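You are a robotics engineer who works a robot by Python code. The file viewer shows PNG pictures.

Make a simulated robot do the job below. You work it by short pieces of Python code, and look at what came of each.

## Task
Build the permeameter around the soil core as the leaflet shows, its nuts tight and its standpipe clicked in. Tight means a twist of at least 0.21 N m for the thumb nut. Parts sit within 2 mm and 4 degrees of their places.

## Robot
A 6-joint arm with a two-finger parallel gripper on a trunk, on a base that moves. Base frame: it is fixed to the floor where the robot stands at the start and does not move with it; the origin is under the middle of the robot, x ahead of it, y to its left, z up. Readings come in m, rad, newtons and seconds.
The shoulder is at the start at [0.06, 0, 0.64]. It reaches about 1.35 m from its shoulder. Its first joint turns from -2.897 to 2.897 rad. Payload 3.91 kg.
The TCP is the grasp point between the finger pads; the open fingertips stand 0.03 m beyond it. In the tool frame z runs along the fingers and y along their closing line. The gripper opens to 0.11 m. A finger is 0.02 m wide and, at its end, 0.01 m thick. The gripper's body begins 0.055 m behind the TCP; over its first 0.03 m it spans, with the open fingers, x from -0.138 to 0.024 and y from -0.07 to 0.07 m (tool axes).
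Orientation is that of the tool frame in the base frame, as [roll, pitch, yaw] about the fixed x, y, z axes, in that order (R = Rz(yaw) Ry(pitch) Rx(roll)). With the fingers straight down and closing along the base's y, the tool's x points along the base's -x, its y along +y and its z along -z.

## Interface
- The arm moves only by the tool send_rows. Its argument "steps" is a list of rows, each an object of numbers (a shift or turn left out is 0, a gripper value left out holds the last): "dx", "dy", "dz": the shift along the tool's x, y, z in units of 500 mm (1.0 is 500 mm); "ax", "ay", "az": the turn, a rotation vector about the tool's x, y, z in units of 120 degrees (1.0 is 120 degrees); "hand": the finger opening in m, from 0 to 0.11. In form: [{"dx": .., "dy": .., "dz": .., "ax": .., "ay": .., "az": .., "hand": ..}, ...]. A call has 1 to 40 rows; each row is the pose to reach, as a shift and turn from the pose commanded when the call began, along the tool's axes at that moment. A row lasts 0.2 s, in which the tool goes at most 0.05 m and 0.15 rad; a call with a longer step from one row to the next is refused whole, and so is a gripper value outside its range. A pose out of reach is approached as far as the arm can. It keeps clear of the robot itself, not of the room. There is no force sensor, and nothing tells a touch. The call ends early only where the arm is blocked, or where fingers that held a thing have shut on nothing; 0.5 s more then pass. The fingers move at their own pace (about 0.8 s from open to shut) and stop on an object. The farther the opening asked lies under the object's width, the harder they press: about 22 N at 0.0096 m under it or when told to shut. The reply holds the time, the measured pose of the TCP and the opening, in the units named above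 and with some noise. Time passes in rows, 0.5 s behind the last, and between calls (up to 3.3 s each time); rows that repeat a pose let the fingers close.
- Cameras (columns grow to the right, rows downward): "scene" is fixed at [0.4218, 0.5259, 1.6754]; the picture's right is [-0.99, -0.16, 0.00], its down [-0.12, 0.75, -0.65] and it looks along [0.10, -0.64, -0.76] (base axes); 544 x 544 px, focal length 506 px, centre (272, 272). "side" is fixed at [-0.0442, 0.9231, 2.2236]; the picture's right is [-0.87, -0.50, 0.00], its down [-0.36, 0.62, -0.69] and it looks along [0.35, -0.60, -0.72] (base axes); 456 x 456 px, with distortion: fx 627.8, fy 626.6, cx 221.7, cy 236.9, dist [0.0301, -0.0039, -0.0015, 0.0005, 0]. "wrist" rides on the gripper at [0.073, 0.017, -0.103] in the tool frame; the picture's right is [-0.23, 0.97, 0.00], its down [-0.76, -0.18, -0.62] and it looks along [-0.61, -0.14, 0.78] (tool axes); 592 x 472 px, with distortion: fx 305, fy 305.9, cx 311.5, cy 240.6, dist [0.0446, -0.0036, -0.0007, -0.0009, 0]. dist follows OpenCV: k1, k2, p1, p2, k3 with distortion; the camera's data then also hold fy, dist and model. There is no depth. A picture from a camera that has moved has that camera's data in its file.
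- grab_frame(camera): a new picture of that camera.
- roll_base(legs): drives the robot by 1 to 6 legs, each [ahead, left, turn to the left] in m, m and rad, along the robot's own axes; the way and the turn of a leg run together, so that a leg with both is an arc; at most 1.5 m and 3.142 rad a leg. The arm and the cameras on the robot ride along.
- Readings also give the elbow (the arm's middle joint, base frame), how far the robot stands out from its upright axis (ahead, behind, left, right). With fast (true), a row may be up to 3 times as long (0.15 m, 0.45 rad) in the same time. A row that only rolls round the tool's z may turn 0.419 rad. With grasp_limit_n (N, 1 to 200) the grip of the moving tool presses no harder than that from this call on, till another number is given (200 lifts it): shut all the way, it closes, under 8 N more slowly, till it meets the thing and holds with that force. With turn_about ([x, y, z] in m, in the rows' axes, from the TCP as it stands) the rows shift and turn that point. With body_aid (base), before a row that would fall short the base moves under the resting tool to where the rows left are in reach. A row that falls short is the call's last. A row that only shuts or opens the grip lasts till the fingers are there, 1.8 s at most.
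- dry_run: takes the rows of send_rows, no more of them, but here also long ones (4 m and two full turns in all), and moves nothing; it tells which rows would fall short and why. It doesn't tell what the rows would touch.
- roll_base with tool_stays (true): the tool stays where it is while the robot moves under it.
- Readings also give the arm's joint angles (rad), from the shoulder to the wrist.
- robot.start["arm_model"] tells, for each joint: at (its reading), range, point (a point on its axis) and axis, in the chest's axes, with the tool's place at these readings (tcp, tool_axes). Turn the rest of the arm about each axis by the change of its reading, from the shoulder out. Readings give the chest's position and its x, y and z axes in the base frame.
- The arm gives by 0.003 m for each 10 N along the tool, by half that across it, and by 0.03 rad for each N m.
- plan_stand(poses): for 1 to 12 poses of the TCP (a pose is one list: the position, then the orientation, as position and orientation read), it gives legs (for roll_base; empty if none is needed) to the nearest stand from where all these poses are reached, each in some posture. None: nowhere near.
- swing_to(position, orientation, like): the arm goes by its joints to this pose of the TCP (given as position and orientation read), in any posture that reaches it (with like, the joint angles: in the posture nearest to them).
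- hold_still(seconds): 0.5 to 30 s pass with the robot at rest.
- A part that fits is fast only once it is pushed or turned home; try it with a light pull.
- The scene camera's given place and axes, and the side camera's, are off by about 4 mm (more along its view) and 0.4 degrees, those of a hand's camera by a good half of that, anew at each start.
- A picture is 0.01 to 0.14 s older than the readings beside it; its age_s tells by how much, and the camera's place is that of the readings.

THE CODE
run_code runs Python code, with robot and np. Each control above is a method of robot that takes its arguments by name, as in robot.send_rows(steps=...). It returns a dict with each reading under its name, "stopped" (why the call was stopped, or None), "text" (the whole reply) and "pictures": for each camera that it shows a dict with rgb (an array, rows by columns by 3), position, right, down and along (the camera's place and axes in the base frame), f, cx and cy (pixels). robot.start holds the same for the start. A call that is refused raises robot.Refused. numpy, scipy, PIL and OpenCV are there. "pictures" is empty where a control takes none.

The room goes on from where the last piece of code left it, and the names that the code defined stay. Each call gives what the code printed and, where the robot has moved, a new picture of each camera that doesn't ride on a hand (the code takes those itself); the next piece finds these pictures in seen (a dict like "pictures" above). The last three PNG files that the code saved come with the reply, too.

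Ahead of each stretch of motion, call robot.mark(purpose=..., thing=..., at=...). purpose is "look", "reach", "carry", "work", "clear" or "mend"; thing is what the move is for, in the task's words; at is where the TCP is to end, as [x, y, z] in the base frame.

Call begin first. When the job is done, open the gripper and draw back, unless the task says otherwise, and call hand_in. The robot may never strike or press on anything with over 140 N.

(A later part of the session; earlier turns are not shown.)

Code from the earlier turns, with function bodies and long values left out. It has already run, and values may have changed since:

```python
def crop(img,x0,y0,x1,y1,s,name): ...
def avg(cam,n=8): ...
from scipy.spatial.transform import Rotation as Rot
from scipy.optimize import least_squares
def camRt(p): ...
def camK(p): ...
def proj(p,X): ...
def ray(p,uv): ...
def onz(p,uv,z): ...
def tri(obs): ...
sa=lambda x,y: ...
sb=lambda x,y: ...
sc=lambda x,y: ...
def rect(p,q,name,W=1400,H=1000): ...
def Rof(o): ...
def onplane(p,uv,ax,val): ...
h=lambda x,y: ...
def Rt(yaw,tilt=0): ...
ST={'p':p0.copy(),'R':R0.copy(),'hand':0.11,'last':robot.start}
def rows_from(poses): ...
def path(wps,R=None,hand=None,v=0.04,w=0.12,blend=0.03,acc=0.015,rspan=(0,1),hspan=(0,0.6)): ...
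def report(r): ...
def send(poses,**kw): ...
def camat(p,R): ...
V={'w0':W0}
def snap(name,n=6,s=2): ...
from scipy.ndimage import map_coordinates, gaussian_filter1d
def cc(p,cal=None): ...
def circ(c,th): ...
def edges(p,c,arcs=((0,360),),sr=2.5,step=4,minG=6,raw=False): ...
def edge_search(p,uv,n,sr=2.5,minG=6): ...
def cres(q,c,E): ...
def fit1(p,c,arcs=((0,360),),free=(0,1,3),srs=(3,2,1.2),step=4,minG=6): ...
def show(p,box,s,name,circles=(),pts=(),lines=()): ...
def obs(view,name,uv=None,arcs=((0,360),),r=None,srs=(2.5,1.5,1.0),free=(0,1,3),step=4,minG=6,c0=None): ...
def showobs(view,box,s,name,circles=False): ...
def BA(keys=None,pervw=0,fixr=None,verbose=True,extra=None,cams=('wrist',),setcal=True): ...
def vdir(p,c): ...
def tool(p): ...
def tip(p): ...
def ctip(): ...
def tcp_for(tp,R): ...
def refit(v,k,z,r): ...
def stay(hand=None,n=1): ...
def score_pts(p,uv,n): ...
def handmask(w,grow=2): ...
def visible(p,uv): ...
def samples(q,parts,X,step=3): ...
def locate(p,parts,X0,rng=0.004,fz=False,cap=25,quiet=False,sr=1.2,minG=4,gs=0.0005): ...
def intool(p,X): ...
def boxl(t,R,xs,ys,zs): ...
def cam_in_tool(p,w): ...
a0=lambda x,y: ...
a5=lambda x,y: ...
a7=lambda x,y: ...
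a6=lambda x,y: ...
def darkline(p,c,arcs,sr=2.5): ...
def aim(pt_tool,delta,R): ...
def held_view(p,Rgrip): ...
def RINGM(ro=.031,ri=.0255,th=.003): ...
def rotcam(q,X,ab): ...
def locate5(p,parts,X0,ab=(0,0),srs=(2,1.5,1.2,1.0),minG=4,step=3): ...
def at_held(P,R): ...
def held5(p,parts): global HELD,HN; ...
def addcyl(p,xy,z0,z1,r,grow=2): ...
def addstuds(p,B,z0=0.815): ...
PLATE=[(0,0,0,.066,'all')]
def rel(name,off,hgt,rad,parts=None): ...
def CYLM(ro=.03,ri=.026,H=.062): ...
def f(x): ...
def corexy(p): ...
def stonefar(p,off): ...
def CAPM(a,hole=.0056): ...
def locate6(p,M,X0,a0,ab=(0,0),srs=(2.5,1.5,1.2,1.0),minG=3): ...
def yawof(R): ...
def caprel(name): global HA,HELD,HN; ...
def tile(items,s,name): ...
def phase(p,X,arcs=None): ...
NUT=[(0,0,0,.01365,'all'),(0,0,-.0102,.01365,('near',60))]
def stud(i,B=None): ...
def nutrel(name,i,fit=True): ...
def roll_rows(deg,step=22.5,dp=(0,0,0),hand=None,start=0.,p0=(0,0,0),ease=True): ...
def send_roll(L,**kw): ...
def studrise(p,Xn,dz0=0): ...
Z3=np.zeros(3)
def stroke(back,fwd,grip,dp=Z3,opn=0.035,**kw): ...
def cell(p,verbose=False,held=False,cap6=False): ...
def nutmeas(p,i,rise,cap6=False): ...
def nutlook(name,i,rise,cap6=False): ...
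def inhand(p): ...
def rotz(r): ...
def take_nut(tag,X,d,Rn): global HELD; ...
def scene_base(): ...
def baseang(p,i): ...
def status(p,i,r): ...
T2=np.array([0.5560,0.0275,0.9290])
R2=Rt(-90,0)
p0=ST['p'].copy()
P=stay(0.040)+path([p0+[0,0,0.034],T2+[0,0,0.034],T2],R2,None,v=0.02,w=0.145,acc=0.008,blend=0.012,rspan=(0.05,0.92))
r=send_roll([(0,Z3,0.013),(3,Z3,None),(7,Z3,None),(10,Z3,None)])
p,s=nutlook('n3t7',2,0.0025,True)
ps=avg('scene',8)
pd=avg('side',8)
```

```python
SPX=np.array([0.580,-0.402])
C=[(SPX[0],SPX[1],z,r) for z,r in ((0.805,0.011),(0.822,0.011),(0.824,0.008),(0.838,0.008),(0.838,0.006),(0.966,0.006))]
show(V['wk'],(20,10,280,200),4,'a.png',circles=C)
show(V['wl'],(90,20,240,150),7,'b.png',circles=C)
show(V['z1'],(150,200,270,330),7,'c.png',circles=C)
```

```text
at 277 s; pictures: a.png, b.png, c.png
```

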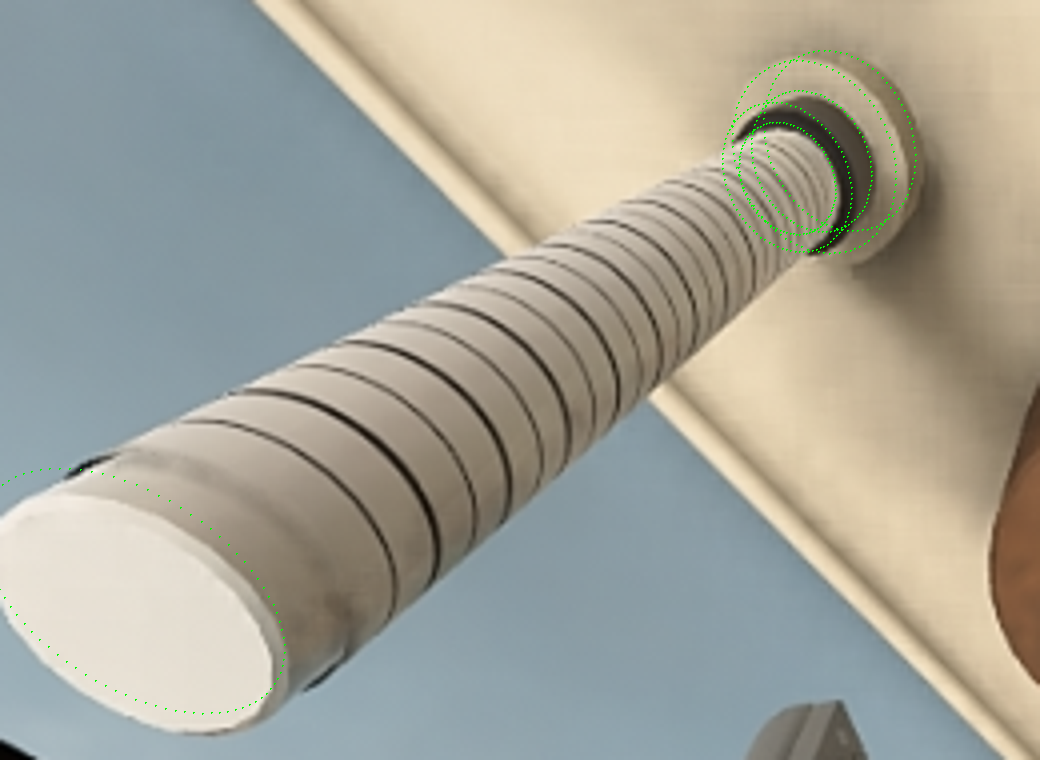

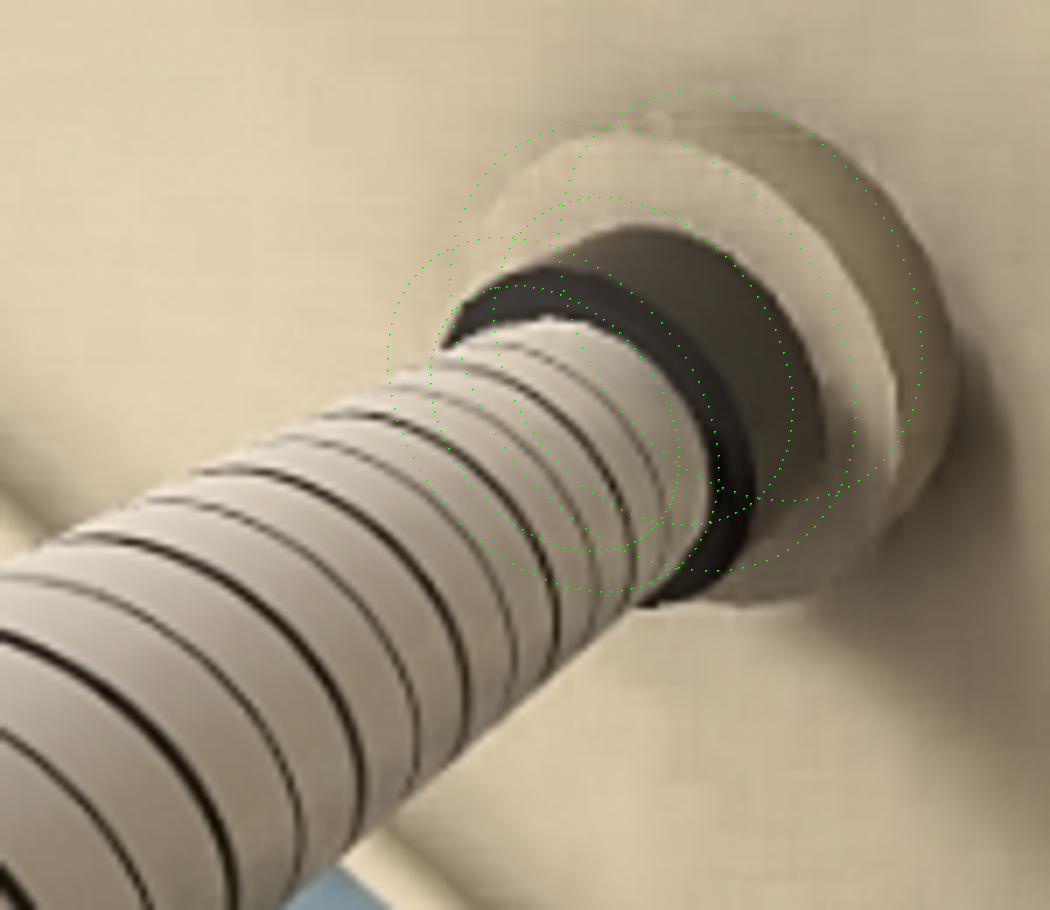

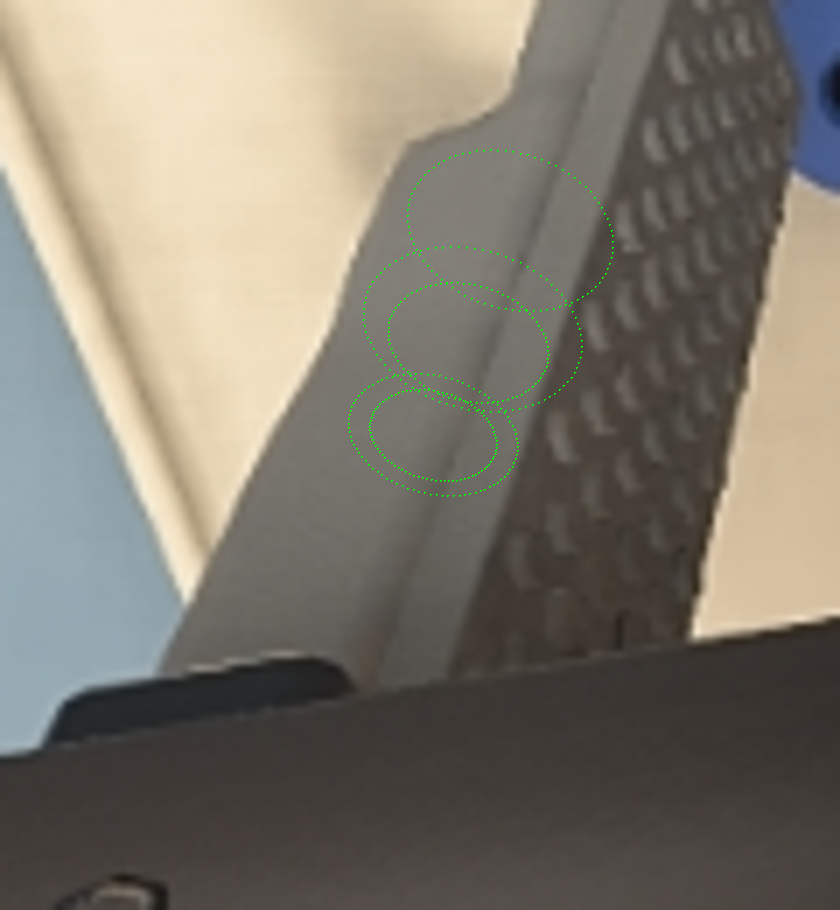

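```python
def U(pts,x0,y0,s): return np.array(pts,float)/s+[x0,y0]-.5
obs={'wk':{'cb':U([(800,96),(840,108),(865,140),(872,180)],20,10,4),
 'ct':U([(745,125),(780,107),(820,120),(850,162),(856,200),(845,238)],20,10,4),
 'tb':U([(770,129),(800,133),(830,165),(840,200),(830,235)],20,10,4),
 'ht':U([(800,60),(850,70),(890,115),(908,180),(895,240)],20,10,4),
 'top':U([(0,608),(60,680),(130,720),(200,735),(250,722),(287,665),(240,565),(150,505),(70,492)],20,10,4)},
 'wl':{'cb':U([(640,226),(720,243),(790,315),(822,400),(824,450)],90,20,7),
 'ct':U([(460,310),(540,266),(640,292),(720,380),(752,480),(735,560),(680,600)],90,20,7),
 'tb':U([(540,318),(610,332),(680,400),(709,480),(695,550)],90,20,7),
 'ht':U([(620,133),(720,155),(820,240),(885,350),(896,430)],90,20,7)}}
names=['cb','ct','tb','ht','top']
def f(x):
    o=[]
    for j,k in enumerate(obs):
        q=cc(V[k]); X=x[2*j:2*j+2]
        zz=dict(cb=x[4],ct=x[5],tb=x[5],ht=x[6],top=x[7]); rr=dict(cb=x[8],ct=x[8],tb=x[10],ht=x[9],top=x[10])
        for n,E in obs[k].items(): o.append(cres(q,[X[0],X[1],zz[n],rr[n]],E))
    o.append((x[0:2]-x[2:4])*1000*0.3)
    return np.concatenate(o)
s=least_squares(f,[.58,-.402,.58,-.402,.822,.838,.82,.966,.008,.012,.006],x_scale=1e-3)
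print(np.round(s.x,4),np.std(s.fun))
```

```text
[ 0.5831 -0.4034  0.5844 -0.4032  0.8109  0.8266  0.8101  0.9635  0.0086  0.013   0.0064] 0.611618087500011
at 277 s; pictures: none, as the robot has not moved
```

```python
topk=proj(cc(V['wk']),[s.x[0],s.x[1],s.x[7]])[0]
print(tri([(cc(ps),(269.75,161.1)),(cc(pd),(263.5,178.2)),(cc(V['wk']),topk)]))
print(tri([(cc(ps),(269.75,161.1)),(cc(pd),(263.5,178.2))]))
C=[(0.581,-0.4025,z,r) for z,r in ((0.805,0.012),(0.819,0.012),(0.819,0.008),(0.834,0.008),(0.834,0.006),(0.966,0.006))]
show(V['w2'],(0,180,110,290),8,'a.png',circles=C)
show(V['w0'],(380,220,480,350),8,'b.png',circles=C)
show(V['wl'],(90,20,240,150),7,'c.png',circles=C)
```

```text
(array([ 0.5805, -0.4011,  0.9662]), [np.float64(0.6), np.float64(0.8), np.float64(0.6)])
(array([ 0.5792, -0.3967,  0.9695]), [np.float64(0.0), np.float64(0.0)])
at 277 s; pictures: a.png, b.png, c.png
```

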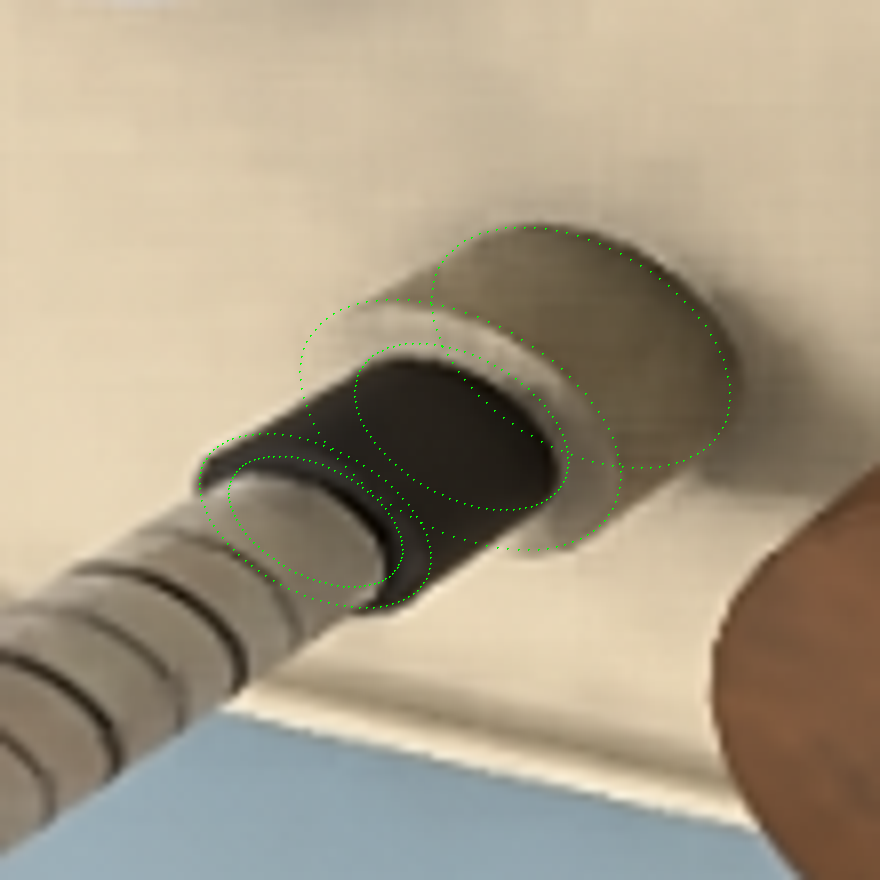

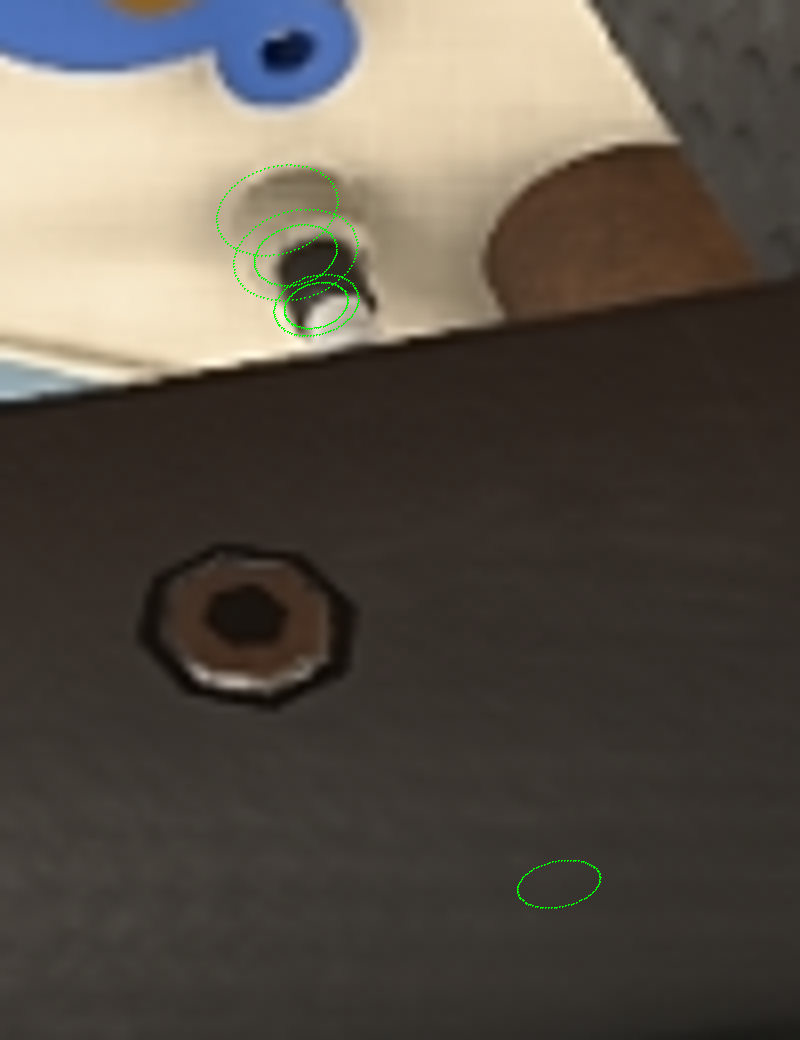

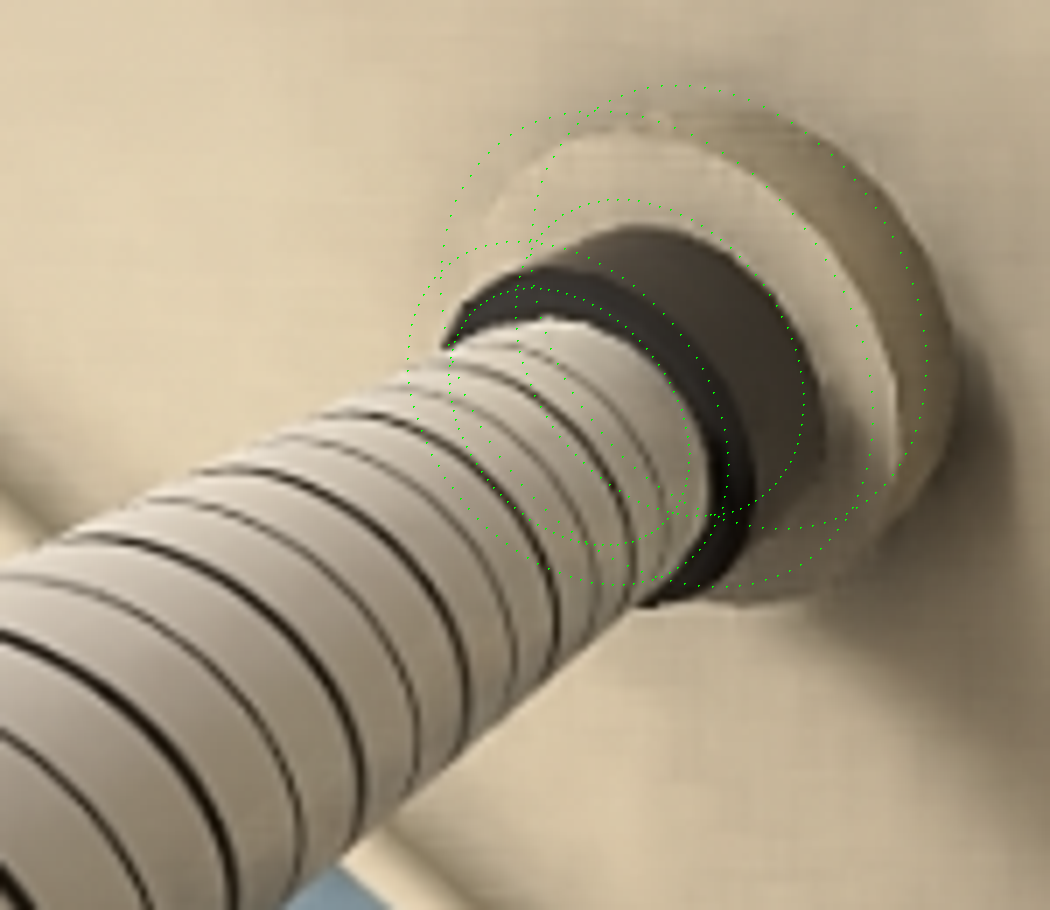

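```python
p0=ST['p'].copy(); G=np.array([0.5805,-0.402,0.930])
robot.mark(purpose='reach',thing='standpipe',at=[0.5805,-0.402,0.922])
P=stay(0.040)+path([p0+[0,0,0.06],[0.5805,-0.33,1.03],[0.5805,-0.402,1.03],G],Rt(-90,0),None,v=0.045,w=0.145,acc=0.012,blend=0.03,rspan=(0.1,0.7))
for q in P: print(np.round(q[0],4),round(yawof(q[1]),1),q[2])
print(robot.dry_run(steps=rows_from(P))['text'])
```

```text
[0.556  0.0275 0.929 ] -100.0 0.04
[0.556  0.0275 0.9368] -100.0 None
[0.556  0.0275 0.9557] -100.0 None
[0.5566 0.0189 0.9836] -100.0 None
[ 0.5592 -0.0199  0.9944] -98.8 None
[ 0.5621 -0.0612  0.9992] -97.6 None
[ 0.5649 -0.1026  1.0039] -96.4 None
[ 0.5677 -0.144   1.0087] -95.2 None
[ 0.5706 -0.1853  1.0134] -93.9 None
[ 0.5734 -0.2267  1.0181] -92.7 None
[ 0.5763 -0.268   1.0229] -91.5 None
[ 0.579  -0.3094  1.0276] -90.3 None
[ 0.5805 -0.351   1.0299] -90.0 None
[ 0.5805 -0.3917  1.0247] -90.0 None
[ 0.5805 -0.402   0.9867] -90.0 None
[ 0.5805 -0.402   0.9567] -90.0 None
[ 0.5805 -0.402   0.9378] -90.0 None
[ 0.5805 -0.402   0.93  ] -90.0 None
every row is in reach
at 277 s; pictures: scene, side
```

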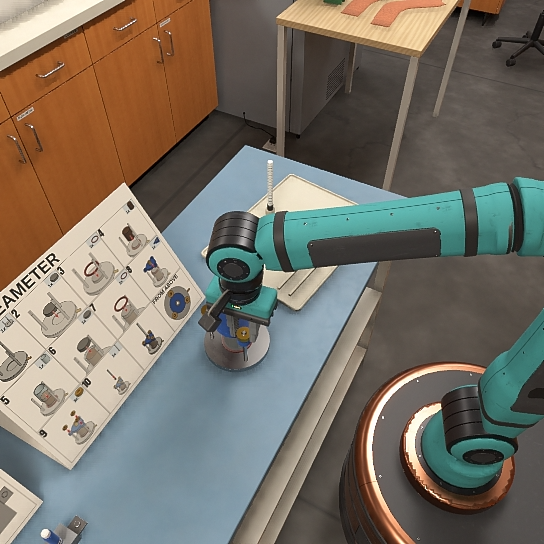

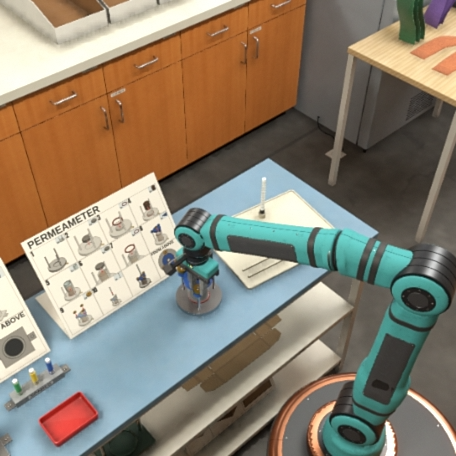

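```python
P=stay(0.040)+path([p0+[0,0,0.055],[0.5805,-0.30,1.002],[0.5805,-0.402,1.002],G],Rt(-90,0),None,v=0.045,w=0.145,acc=0.012,blend=0.025,rspan=(0.1,0.7))
r=send(P)
p=snap('sp1')
C=[(0.581,-0.402,z,r_) for z,r_ in ((0.805,0.012),(0.8195,0.012),(0.821,0.008),(0.836,0.008),(0.836,0.006),(0.966,0.006))]
show(p,(210,90,410,310),5,'w.png',circles=C)
```

```text
t 282.0 stopped None pos [ 0.5825 -0.4023  0.9315] meas-cmd mm [ 2.  -0.3  1.5] rot mrad [-3.  -0.6 -3.8] w 0.0405 q [0.656, 0.113, 0.0, 1.696, 0.0, 1.326, 0.92]
sp1 tool by cam [ 0.5831 -0.4021  0.9308] vs meas mm [ 0.63  0.2  -0.69] mrad [ 2.3 -1.9 -0.7]
at 282 s; pictures: scene, side, w.png
```

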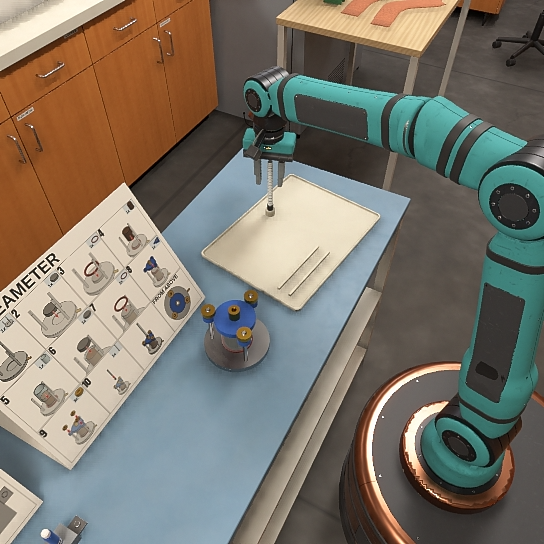

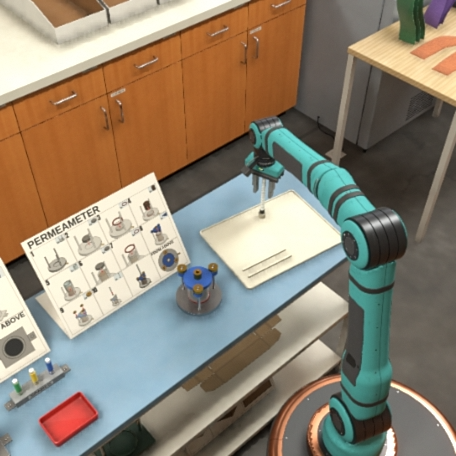

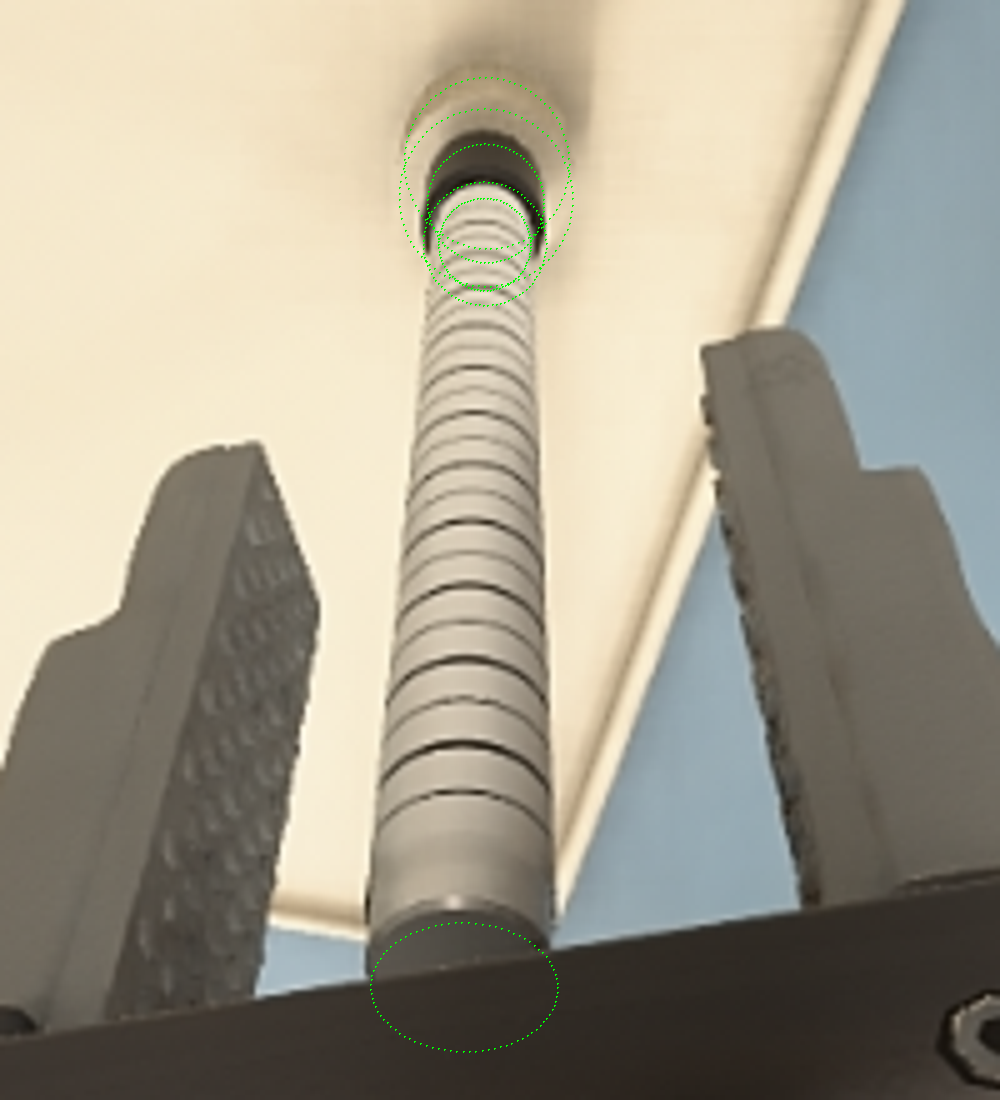

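```python
from scipy.ndimage import spline_filter
def pipe_frame(x):
    return np.array(x[:3]), Rot.from_rotvec([x[3],x[4],0]).as_matrix()
def pipe_cam(q,x):
    A,Rp=pipe_frame(x); q2=dict(q); q2['position']=Rp.T@(np.array(q['position'])-A)
    for k in('right','down','along'): q2[k]=Rp.T@np.array(q[k])
    return q2
def line_min(p,uv,n,sr):
    if 'gs' not in p: p['gs']=spline_filter(p['rgb'].mean(2))
    s=np.arange(-sr,sr+.01,0.05); out=[]
    for u,nn in zip(uv,n):
        xy=u+s[:,None]*nn; g=map_coordinates(p['gs'],[xy[:,1],xy[:,0]],order=3,prefilter=False); i=np.argmin(g)
        if 0<i<len(s)-1 and min(g[:i].max(),g[i:].max())-g[i]>8: out.append(xy[i])
    return np.array(out).reshape(-1,2)
def sil(q,r,z,sgn):
    d=q['position'][:2]; a=np.arctan2(d[1],d[0])+sgn*np.arccos(r/np.linalg.norm(d))
    return np.c_[np.full(len(z),r*np.cos(a)),np.full(len(z),r*np.sin(a)),z]
PM=dict(rt=0.006,rc=0.008,hc=0.015,z1=0.025,rr=0.006)
def pipefit(p,x0,free=(),zs=(0.03,0.135),prior=None,arc=45,quiet=False,ks=range(2,23)):
    q0=cc(p); x=np.array(list(x0)+[PM[k] for k in free],float)
    for it,sr in enumerate((2.0,1.5,1.2,1.2)):
        M=dict(PM); M.update(zip(free,x[5:])); q=pipe_cam(q0,x); Er=[]
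        for k in ks:
            uv,n,_=samples(q,[(0,0,M['z1']+0.005*k,M['rr'],('near',arc))],Z3,10); Er.append(line_min(p,uv,n,min(sr+.3,1.6+k*.1)))
        Ec=[]
        for z,rr,a in((0,M['rc'],65),(M['hc'],M['rt'],55)):
            uv,n,_=samples(q,[(0,0,z,rr,('near',a))],Z3,6); Ec.append(edge_search(p,uv,n,sr,8))
        El=[]
        for sg in(1,-1):
            z=np.arange(zs[0],zs[1],0.002); uv=proj(q,sil(q,M['rt'],z,sg)); t=uv[-1]-uv[0]; t/=np.linalg.norm(t)
            El.append(edge_search(p,uv,np.tile([t[1],-t[0]],(len(z),1)),sr,6))
        def f(x,det=False):
            M=dict(PM); M.update(zip(free,x[5:])); q=pipe_cam(q0,x); o=[]
            o.append(np.concatenate([cres(q,[0,0,M['z1']+0.005*k,M['rr']],E) for k,E in zip(ks,Er) if len(E)]))
            for (z,rr),E in zip(((0,M['rc']),(M['hc'],M['rt'])),Ec): o.append(cres(q,[0,0,z,rr],E) if len(E) else np.zeros(0))
            for E in El:
                if not len(E): o.append(np.zeros(0)); continue
                t,v=ray(q,E); nrm=np.linalg.norm(v[:,:2],axis=1); dist=np.abs(t[0]*v[:,1]-t[1]*v[:,0])/nrm; rng=np.linalg.norm(t[:2])/nrm
                o.append((dist-M['rt'])/rng*305)
            if det: return o
            if prior is not None: o.append((x[3:5]-prior[:2])/prior[2]*0.3)
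            return np.concatenate(o)
        x=least_squares(f,x,loss='cauchy',f_scale=.3,x_scale=1e-3).x
    o=f(x,True)
    if not quiet: print('  pipe collar bottom',np.round(x[:3],4),'tilt deg',np.round(np.degrees(x[3:5]),2),dict(zip(free,np.round(x[5:],5))),[(len(e),round(float(np.median(e)),2),round(float(np.std(e)),2)) for e in o if len(e)])
    p['Ep']=[e for e in Er+Ec+El if len(e)]
    return x
def pipe_intool(p,x):
    A,Rp=pipe_frame(x); a=intool(p,A); b=intool(p,A+Rp[:,2]*0.1)
    print('  in tool: collar bottom mm',np.round(a*1e3,2),' 100 mm up',np.round(b*1e3,2)); return a,b
x=pipefit(p,[0.5812,-0.4005,0.821,0,0])
x=pipefit(p,x[:5],free=('rt','rc','hc','z1'))
pipe_intool(p,x)
show(p,(210,90,410,310),5,'w.png',pts=p['Ep'])
```

```text
pipe collar bottom [ 0.5816 -0.3991  0.8253] tilt deg [-1.03  0.25] {} [(187, -0.04, 0.27), (22, 0.01, 0.14), (19, 0.21, 0.08), (53, 0.21, 0.29), (53, 0.18, 0.3)]
  pipe collar bottom [ 0.5815 -0.3994  0.8232] tilt deg [-0.05 -0.02] {'rt': np.float64(0.00625), 'rc': np.float64(0.00779), 'hc': np.float64(0.01657), 'z1': np.float64(0.02347)} [(189, -0.0, 0.14), (22, 0.0, 0.08), (19, -0.01, 0.08), (53, 0.01, 0.27), (52, -0.09, 0.27)]
  in tool: collar bottom mm [  2.76  -1.93 107.65]  100 mm up [ 2.79 -1.72  7.65]
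at 282 s; pictures: w.png
```

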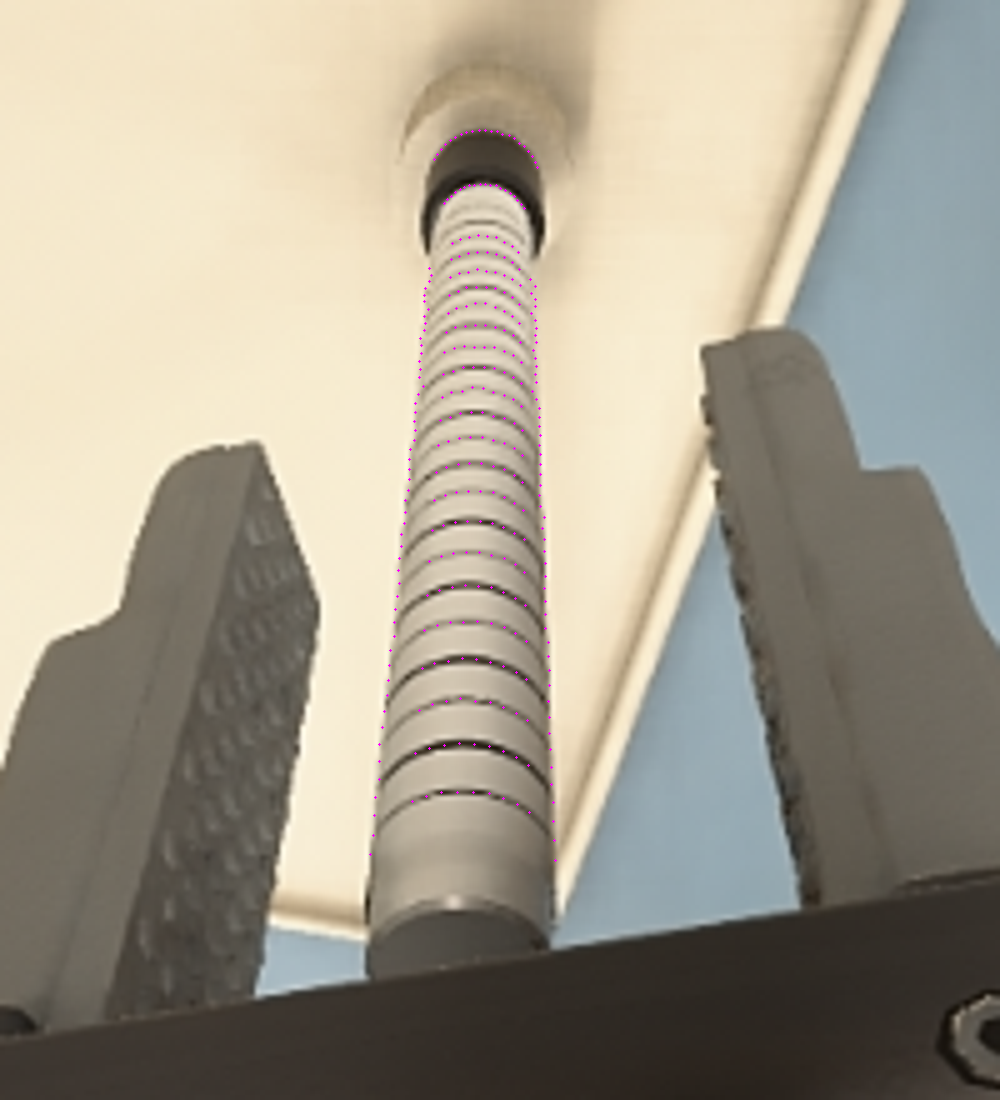

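```python
PM.update(rt=0.00625,rr=0.00625,rc=0.008,hc=0.016,z1=0.023)
x=pipefit(p,[0.5815,-0.3997,0.823,0,0],free=('rt','rc','hc','z1'))
for k,x0,zs,ks in (('wk',[0.5800,-0.4008,0.8235,0,0],(0.03,0.13),range(6,23)),('wl',[0.5805,-0.4003,0.8235,0,0],(0.03,0.08),range(0,12)),('w2',[0.581,-0.402,0.8225,0,0],(0.025,0.04),range(0,4))):
    try:
        pk=V[k]; best=None
        xx=pipefit(pk,x0,zs=zs,ks=ks,prior=np.array([0,0,0.003]),quiet=True)
        xx=pipefit(pk,xx[:5],free=('rt','rc','hc','z1'),zs=zs,ks=ks,prior=np.array([0,0,0.003]))
    except Exception as e: print(k,e)
show(V['wk'],(20,10,280,200),4,'a.png',pts=V['wk']['Ep'])
show(V['wl'],(40,20,240,170),5,'b.png',pts=V['wl']['Ep'])
```

```text
pipe collar bottom [ 0.5814 -0.3997  0.8222] tilt deg [-0.03 -0.03] {'rt': np.float64(0.00628), 'rc': np.float64(0.0078), 'hc': np.float64(0.01671), 'z1': np.float64(0.02432)} [(189, -0.0, 0.13), (22, -0.01, 0.09), (19, 0.0, 0.07), (53, 0.01, 0.29), (52, -0.04, 0.28)]
  pipe collar bottom [ 0.5803 -0.4012  0.824 ] tilt deg [-0.01  0.05] {'rt': np.float64(0.00627), 'rc': np.float64(0.00803), 'hc': np.float64(0.0162), 'z1': np.float64(0.02342)} [(153, 0.0, 0.1), (22, 0.0, 0.1), (19, -0.0, 0.2), (49, 0.02, 0.26), (50, 0.0, 0.19)]
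  pipe collar bottom [ 0.5809 -0.4004  0.8227] tilt deg [0.03 0.02] {'rt': np.float64(0.00624), 'rc': np.float64(0.00817), 'hc': np.float64(0.01541), 'z1': np.float64(0.023)} [(108, -0.0, 0.1), (22, 0.0, 0.23), (19, -0.01, 0.22), (25, -0.06, 0.31), (25, -0.0, 0.14)]
  pipe collar bottom [ 0.5806 -0.4004  0.8225] tilt deg [-0.01 -0.01] {'rt': np.float64(0.00621), 'rc': np.float64(0.00794), 'hc': np.float64(0.01564), 'z1': np.float64(0.02394)} [(35, -0.01, 0.18), (22, -0.0, 0.1), (19, 0.0, 0.13), (4, 0.01, 0.24), (8, 0.04, 0.13)]
at 282 s; pictures: a.png, b.png
```

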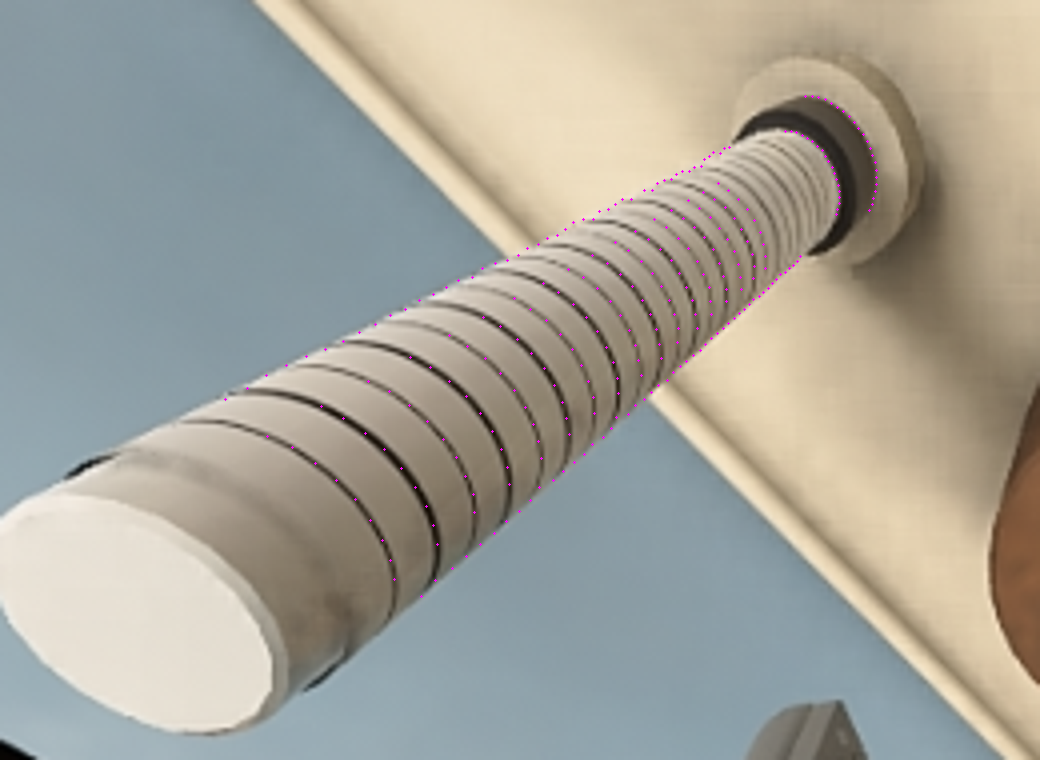

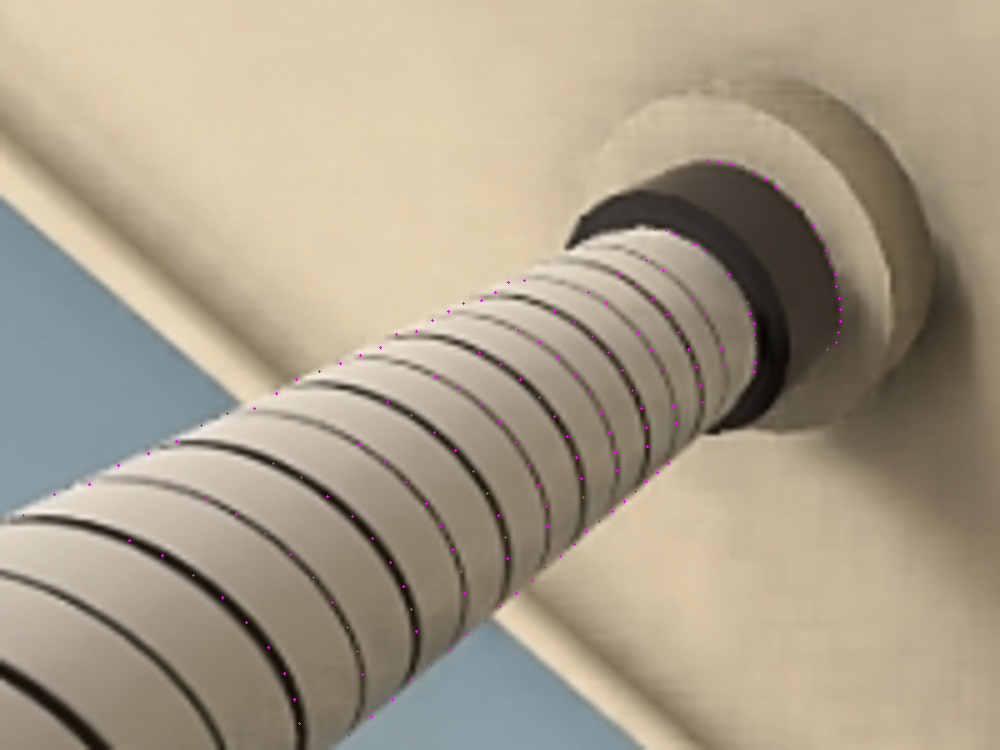

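```python
PM.update(rt=0.00627,rr=0.00625,rc=0.0079,hc=0.0163,z1=0.0239)
G2=ST['p']+[-0.0013,0.002,-0.009]; R=ST['R'].copy()
r=send([(ST['p']+[-0.0009,0.0014,-0.004],R,0.03),(G2,R,0.022),(G2,R,0.001)])
p=snap('sp2'); x=pipefit(p,[0.5812,-0.4000,0.8225,0,0]); x=pipefit(p,x); pipe_intool(p,x)
show(p,(210,90,410,310),5,'w.png',pts=p['Ep'])
```

```text
t 283.2 stopped None pos [ 0.5815 -0.401   0.9208] meas-cmd mm [ 2.3 -1.  -0.2] rot mrad [-1.   1.6 -5.8] w 0.011 q [0.656, 0.11, 0.0, 1.716, 0.002, 1.312, 0.918]
sp2 tool by cam [ 0.5807 -0.4011  0.9227] vs meas mm [-0.75 -0.07  1.91] mrad [ 4.8 -2.5  3.8]
  pipe collar bottom [ 0.5807 -0.3998  0.8237] tilt deg [0.17 0.06] {} [(175, -0.0, 0.14), (22, 0.0, 0.14), (19, 0.01, 0.13), (51, -0.09, 0.44), (11, 0.01, 0.41)]
  pipe collar bottom [ 0.5807 -0.3998  0.8237] tilt deg [0.16 0.07] {} [(175, 0.0, 0.14), (22, -0.0, 0.14), (19, 0.0, 0.13), (51, -0.1, 0.44), (11, 0.0, 0.44)]
  in tool: collar bottom mm [ 0.89 -0.13 99.02]  100 mm up [ 0.99  0.08 -0.98]
at 283 s; pictures: scene, side, w.png
```

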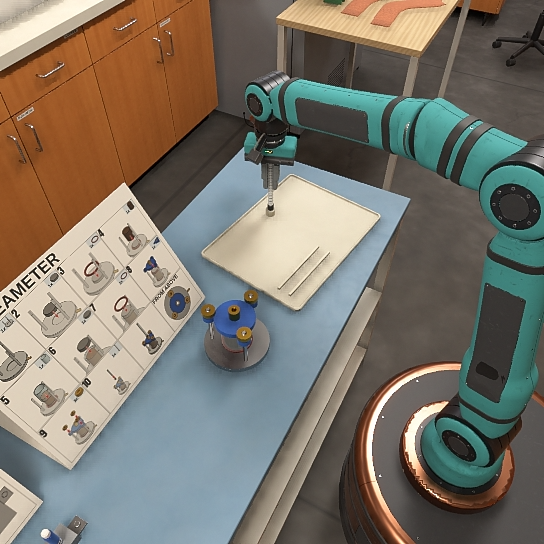

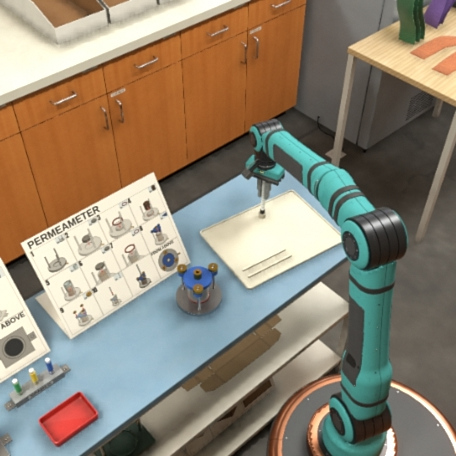

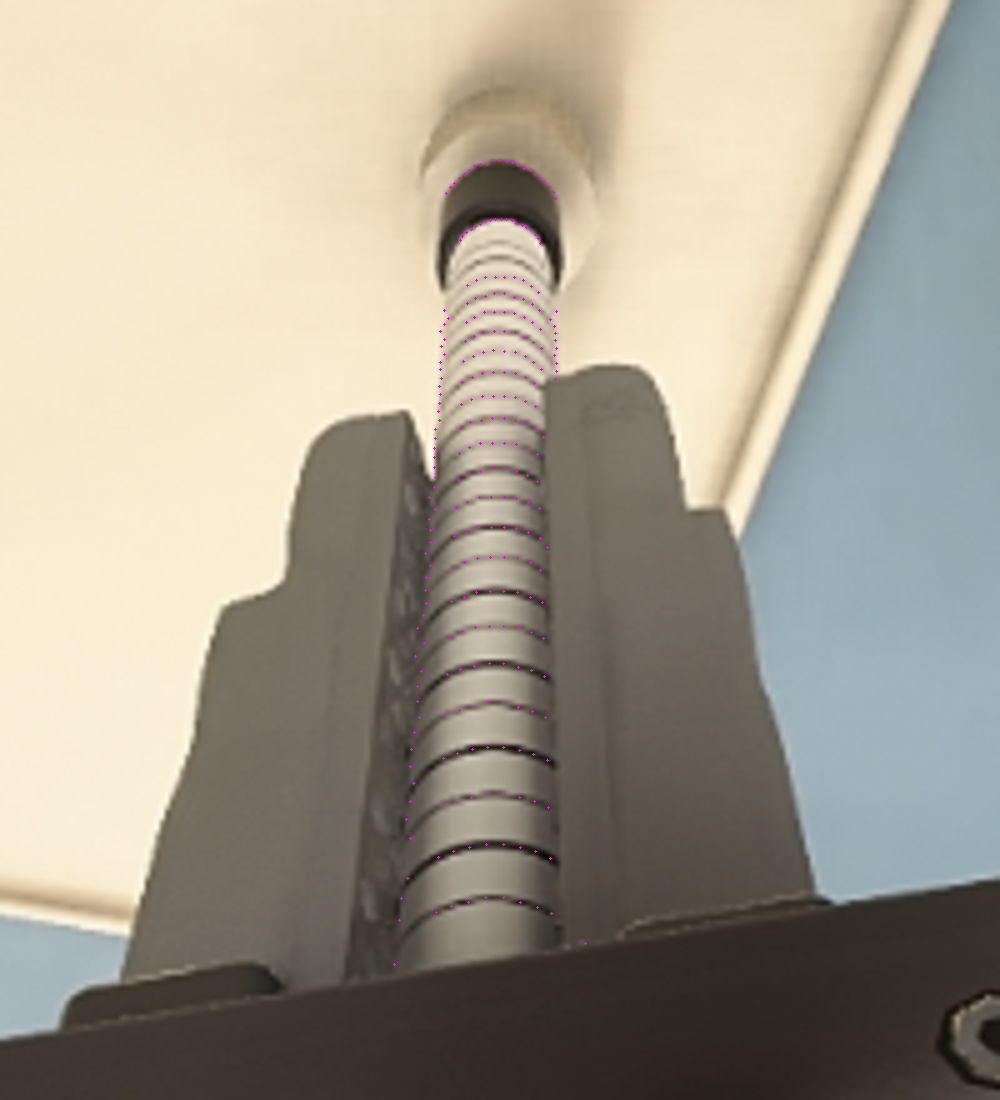

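```python
p0=ST['p'].copy(); H=np.array([0.5826,-0.0143,1.046])
robot.mark(purpose='carry',thing='standpipe',at=[0.5826,-0.0143,1.0165])
P=path([p0+[0,0,0.07],[0.5826,-0.12,1.066],[H[0],H[1],1.066],H],None,None,v=0.042,acc=0.008,blend=0.03)
print([np.round(q[0],3).tolist() for q in P])
r=send(P)
p=snap('sp3')
tp,tR=tool(p); A0=tp+tR@np.array([0.0009,-0.0001,0.099])
x=pipefit(p,list(A0)+[0,0]); x=pipefit(p,x); pipe_intool(p,x)
crop(p['rgb'],190,20,430,240,4.5,'w.png')
```

```text
[[0.579, -0.4, 0.926], [0.579, -0.4, 0.939], [0.579, -0.4, 0.959], [0.579, -0.393, 0.985], [0.58, -0.363, 1.001], [0.58, -0.325, 1.011], [0.581, -0.288, 1.021], [0.581, -0.25, 1.031], [0.581, -0.212, 1.041], [0.582, -0.175, 1.051], [0.582, -0.137, 1.061], [0.583, -0.098, 1.066], [0.583, -0.063, 1.066], [0.583, -0.036, 1.066], [0.583, -0.017, 1.063], [0.583, -0.014, 1.051], [0.583, -0.014, 1.046]]
t 287.8 stopped None pos [ 0.5843 -0.0116  1.0485] meas-cmd mm [1.7 2.7 2.5] rot mrad [ 0.   1.6 -5.8] w 0.0109 q [0.023, -0.124, 0.0, 1.742, 0.0, 1.522, 1.552]
sp3 tool by cam [ 0.5839 -0.0132  1.0467] vs meas mm [-0.42 -1.65 -1.84] mrad [ 0.8 -0.5  1.7]
  pipe collar bottom [ 0.5837 -0.0123  0.9476] tilt deg [0.01 0.13] {} [(178, -0.0, 0.15), (22, 0.01, 0.27), (19, 0.1, 0.14), (51, -0.09, 0.51), (11, -0.19, 0.41)]
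  pipe collar bottom [ 0.5837 -0.0123  0.9476] tilt deg [0.02 0.13] {} [(178, 0.0, 0.15), (22, 0.0, 0.26), (19, 0.1, 0.14), (51, -0.1, 0.51), (11, -0.19, 0.41)]
  in tool: collar bottom mm [ 0.88 -0.04 99.1 ]  100 mm up [ 0.94  0.07 -0.9 ]
at 288 s; pictures: scene, side, w.png
```

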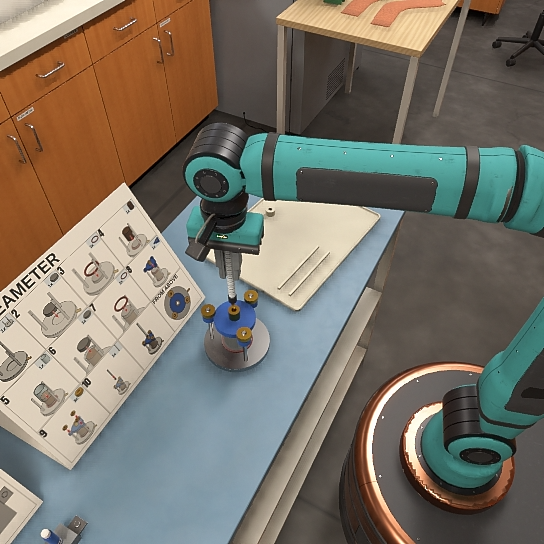

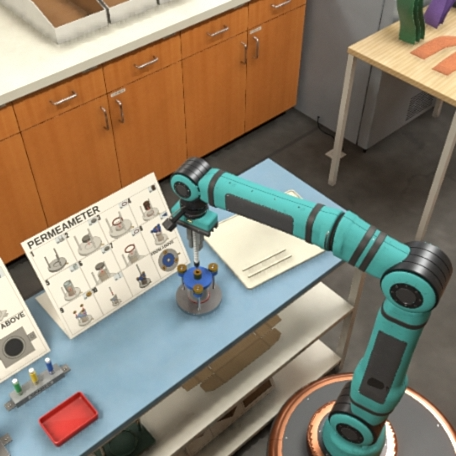

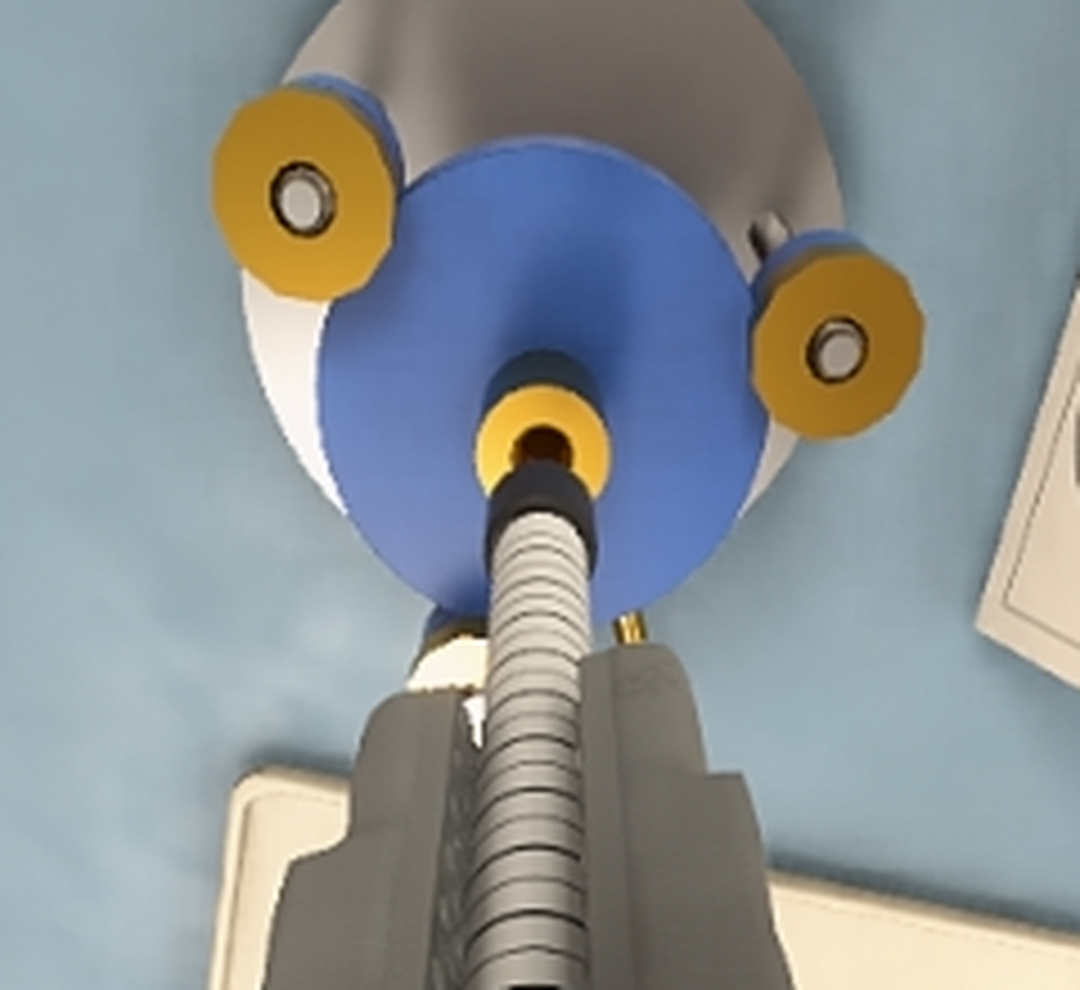

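```python
print(CAPM(2.85)); print(NUT, PLATE)
ps=avg('scene',8); ps['kind']='scene'; pd=avg('side',8); pd['kind']='side'
crop(ps['rgb'],205,275,265,335,15,'a.png')
crop(p['rgb'],280,90,340,155,15,'b.png')
```

```text
[(0, 0, 0, 0.04, ((22.85, 102.85), (142.85, 222.85), (262.85, 342.85))), (0, 0, 0.022, 0.011, 'all'), (np.float64(0.049938156378179735), np.float64(0.002486068693432893), 0, 0.013, ((-122.15, 127.85),)), (np.float64(-0.027122076833155928), np.float64(0.042004677694947104), 0, 0.013, ((-2.1500000000000057, 247.85),)), (np.float64(-0.022816079545023793), np.float64(-0.04449074638837999), 0, 0.013, ((117.85, 367.85),))]
[(0, 0, 0, 0.01365, 'all'), (0, 0, -0.0102, 0.01365, ('near', 60))] [(0, 0, 0, 0.066, 'all')]
at 288 s; pictures: a.png, b.png
```

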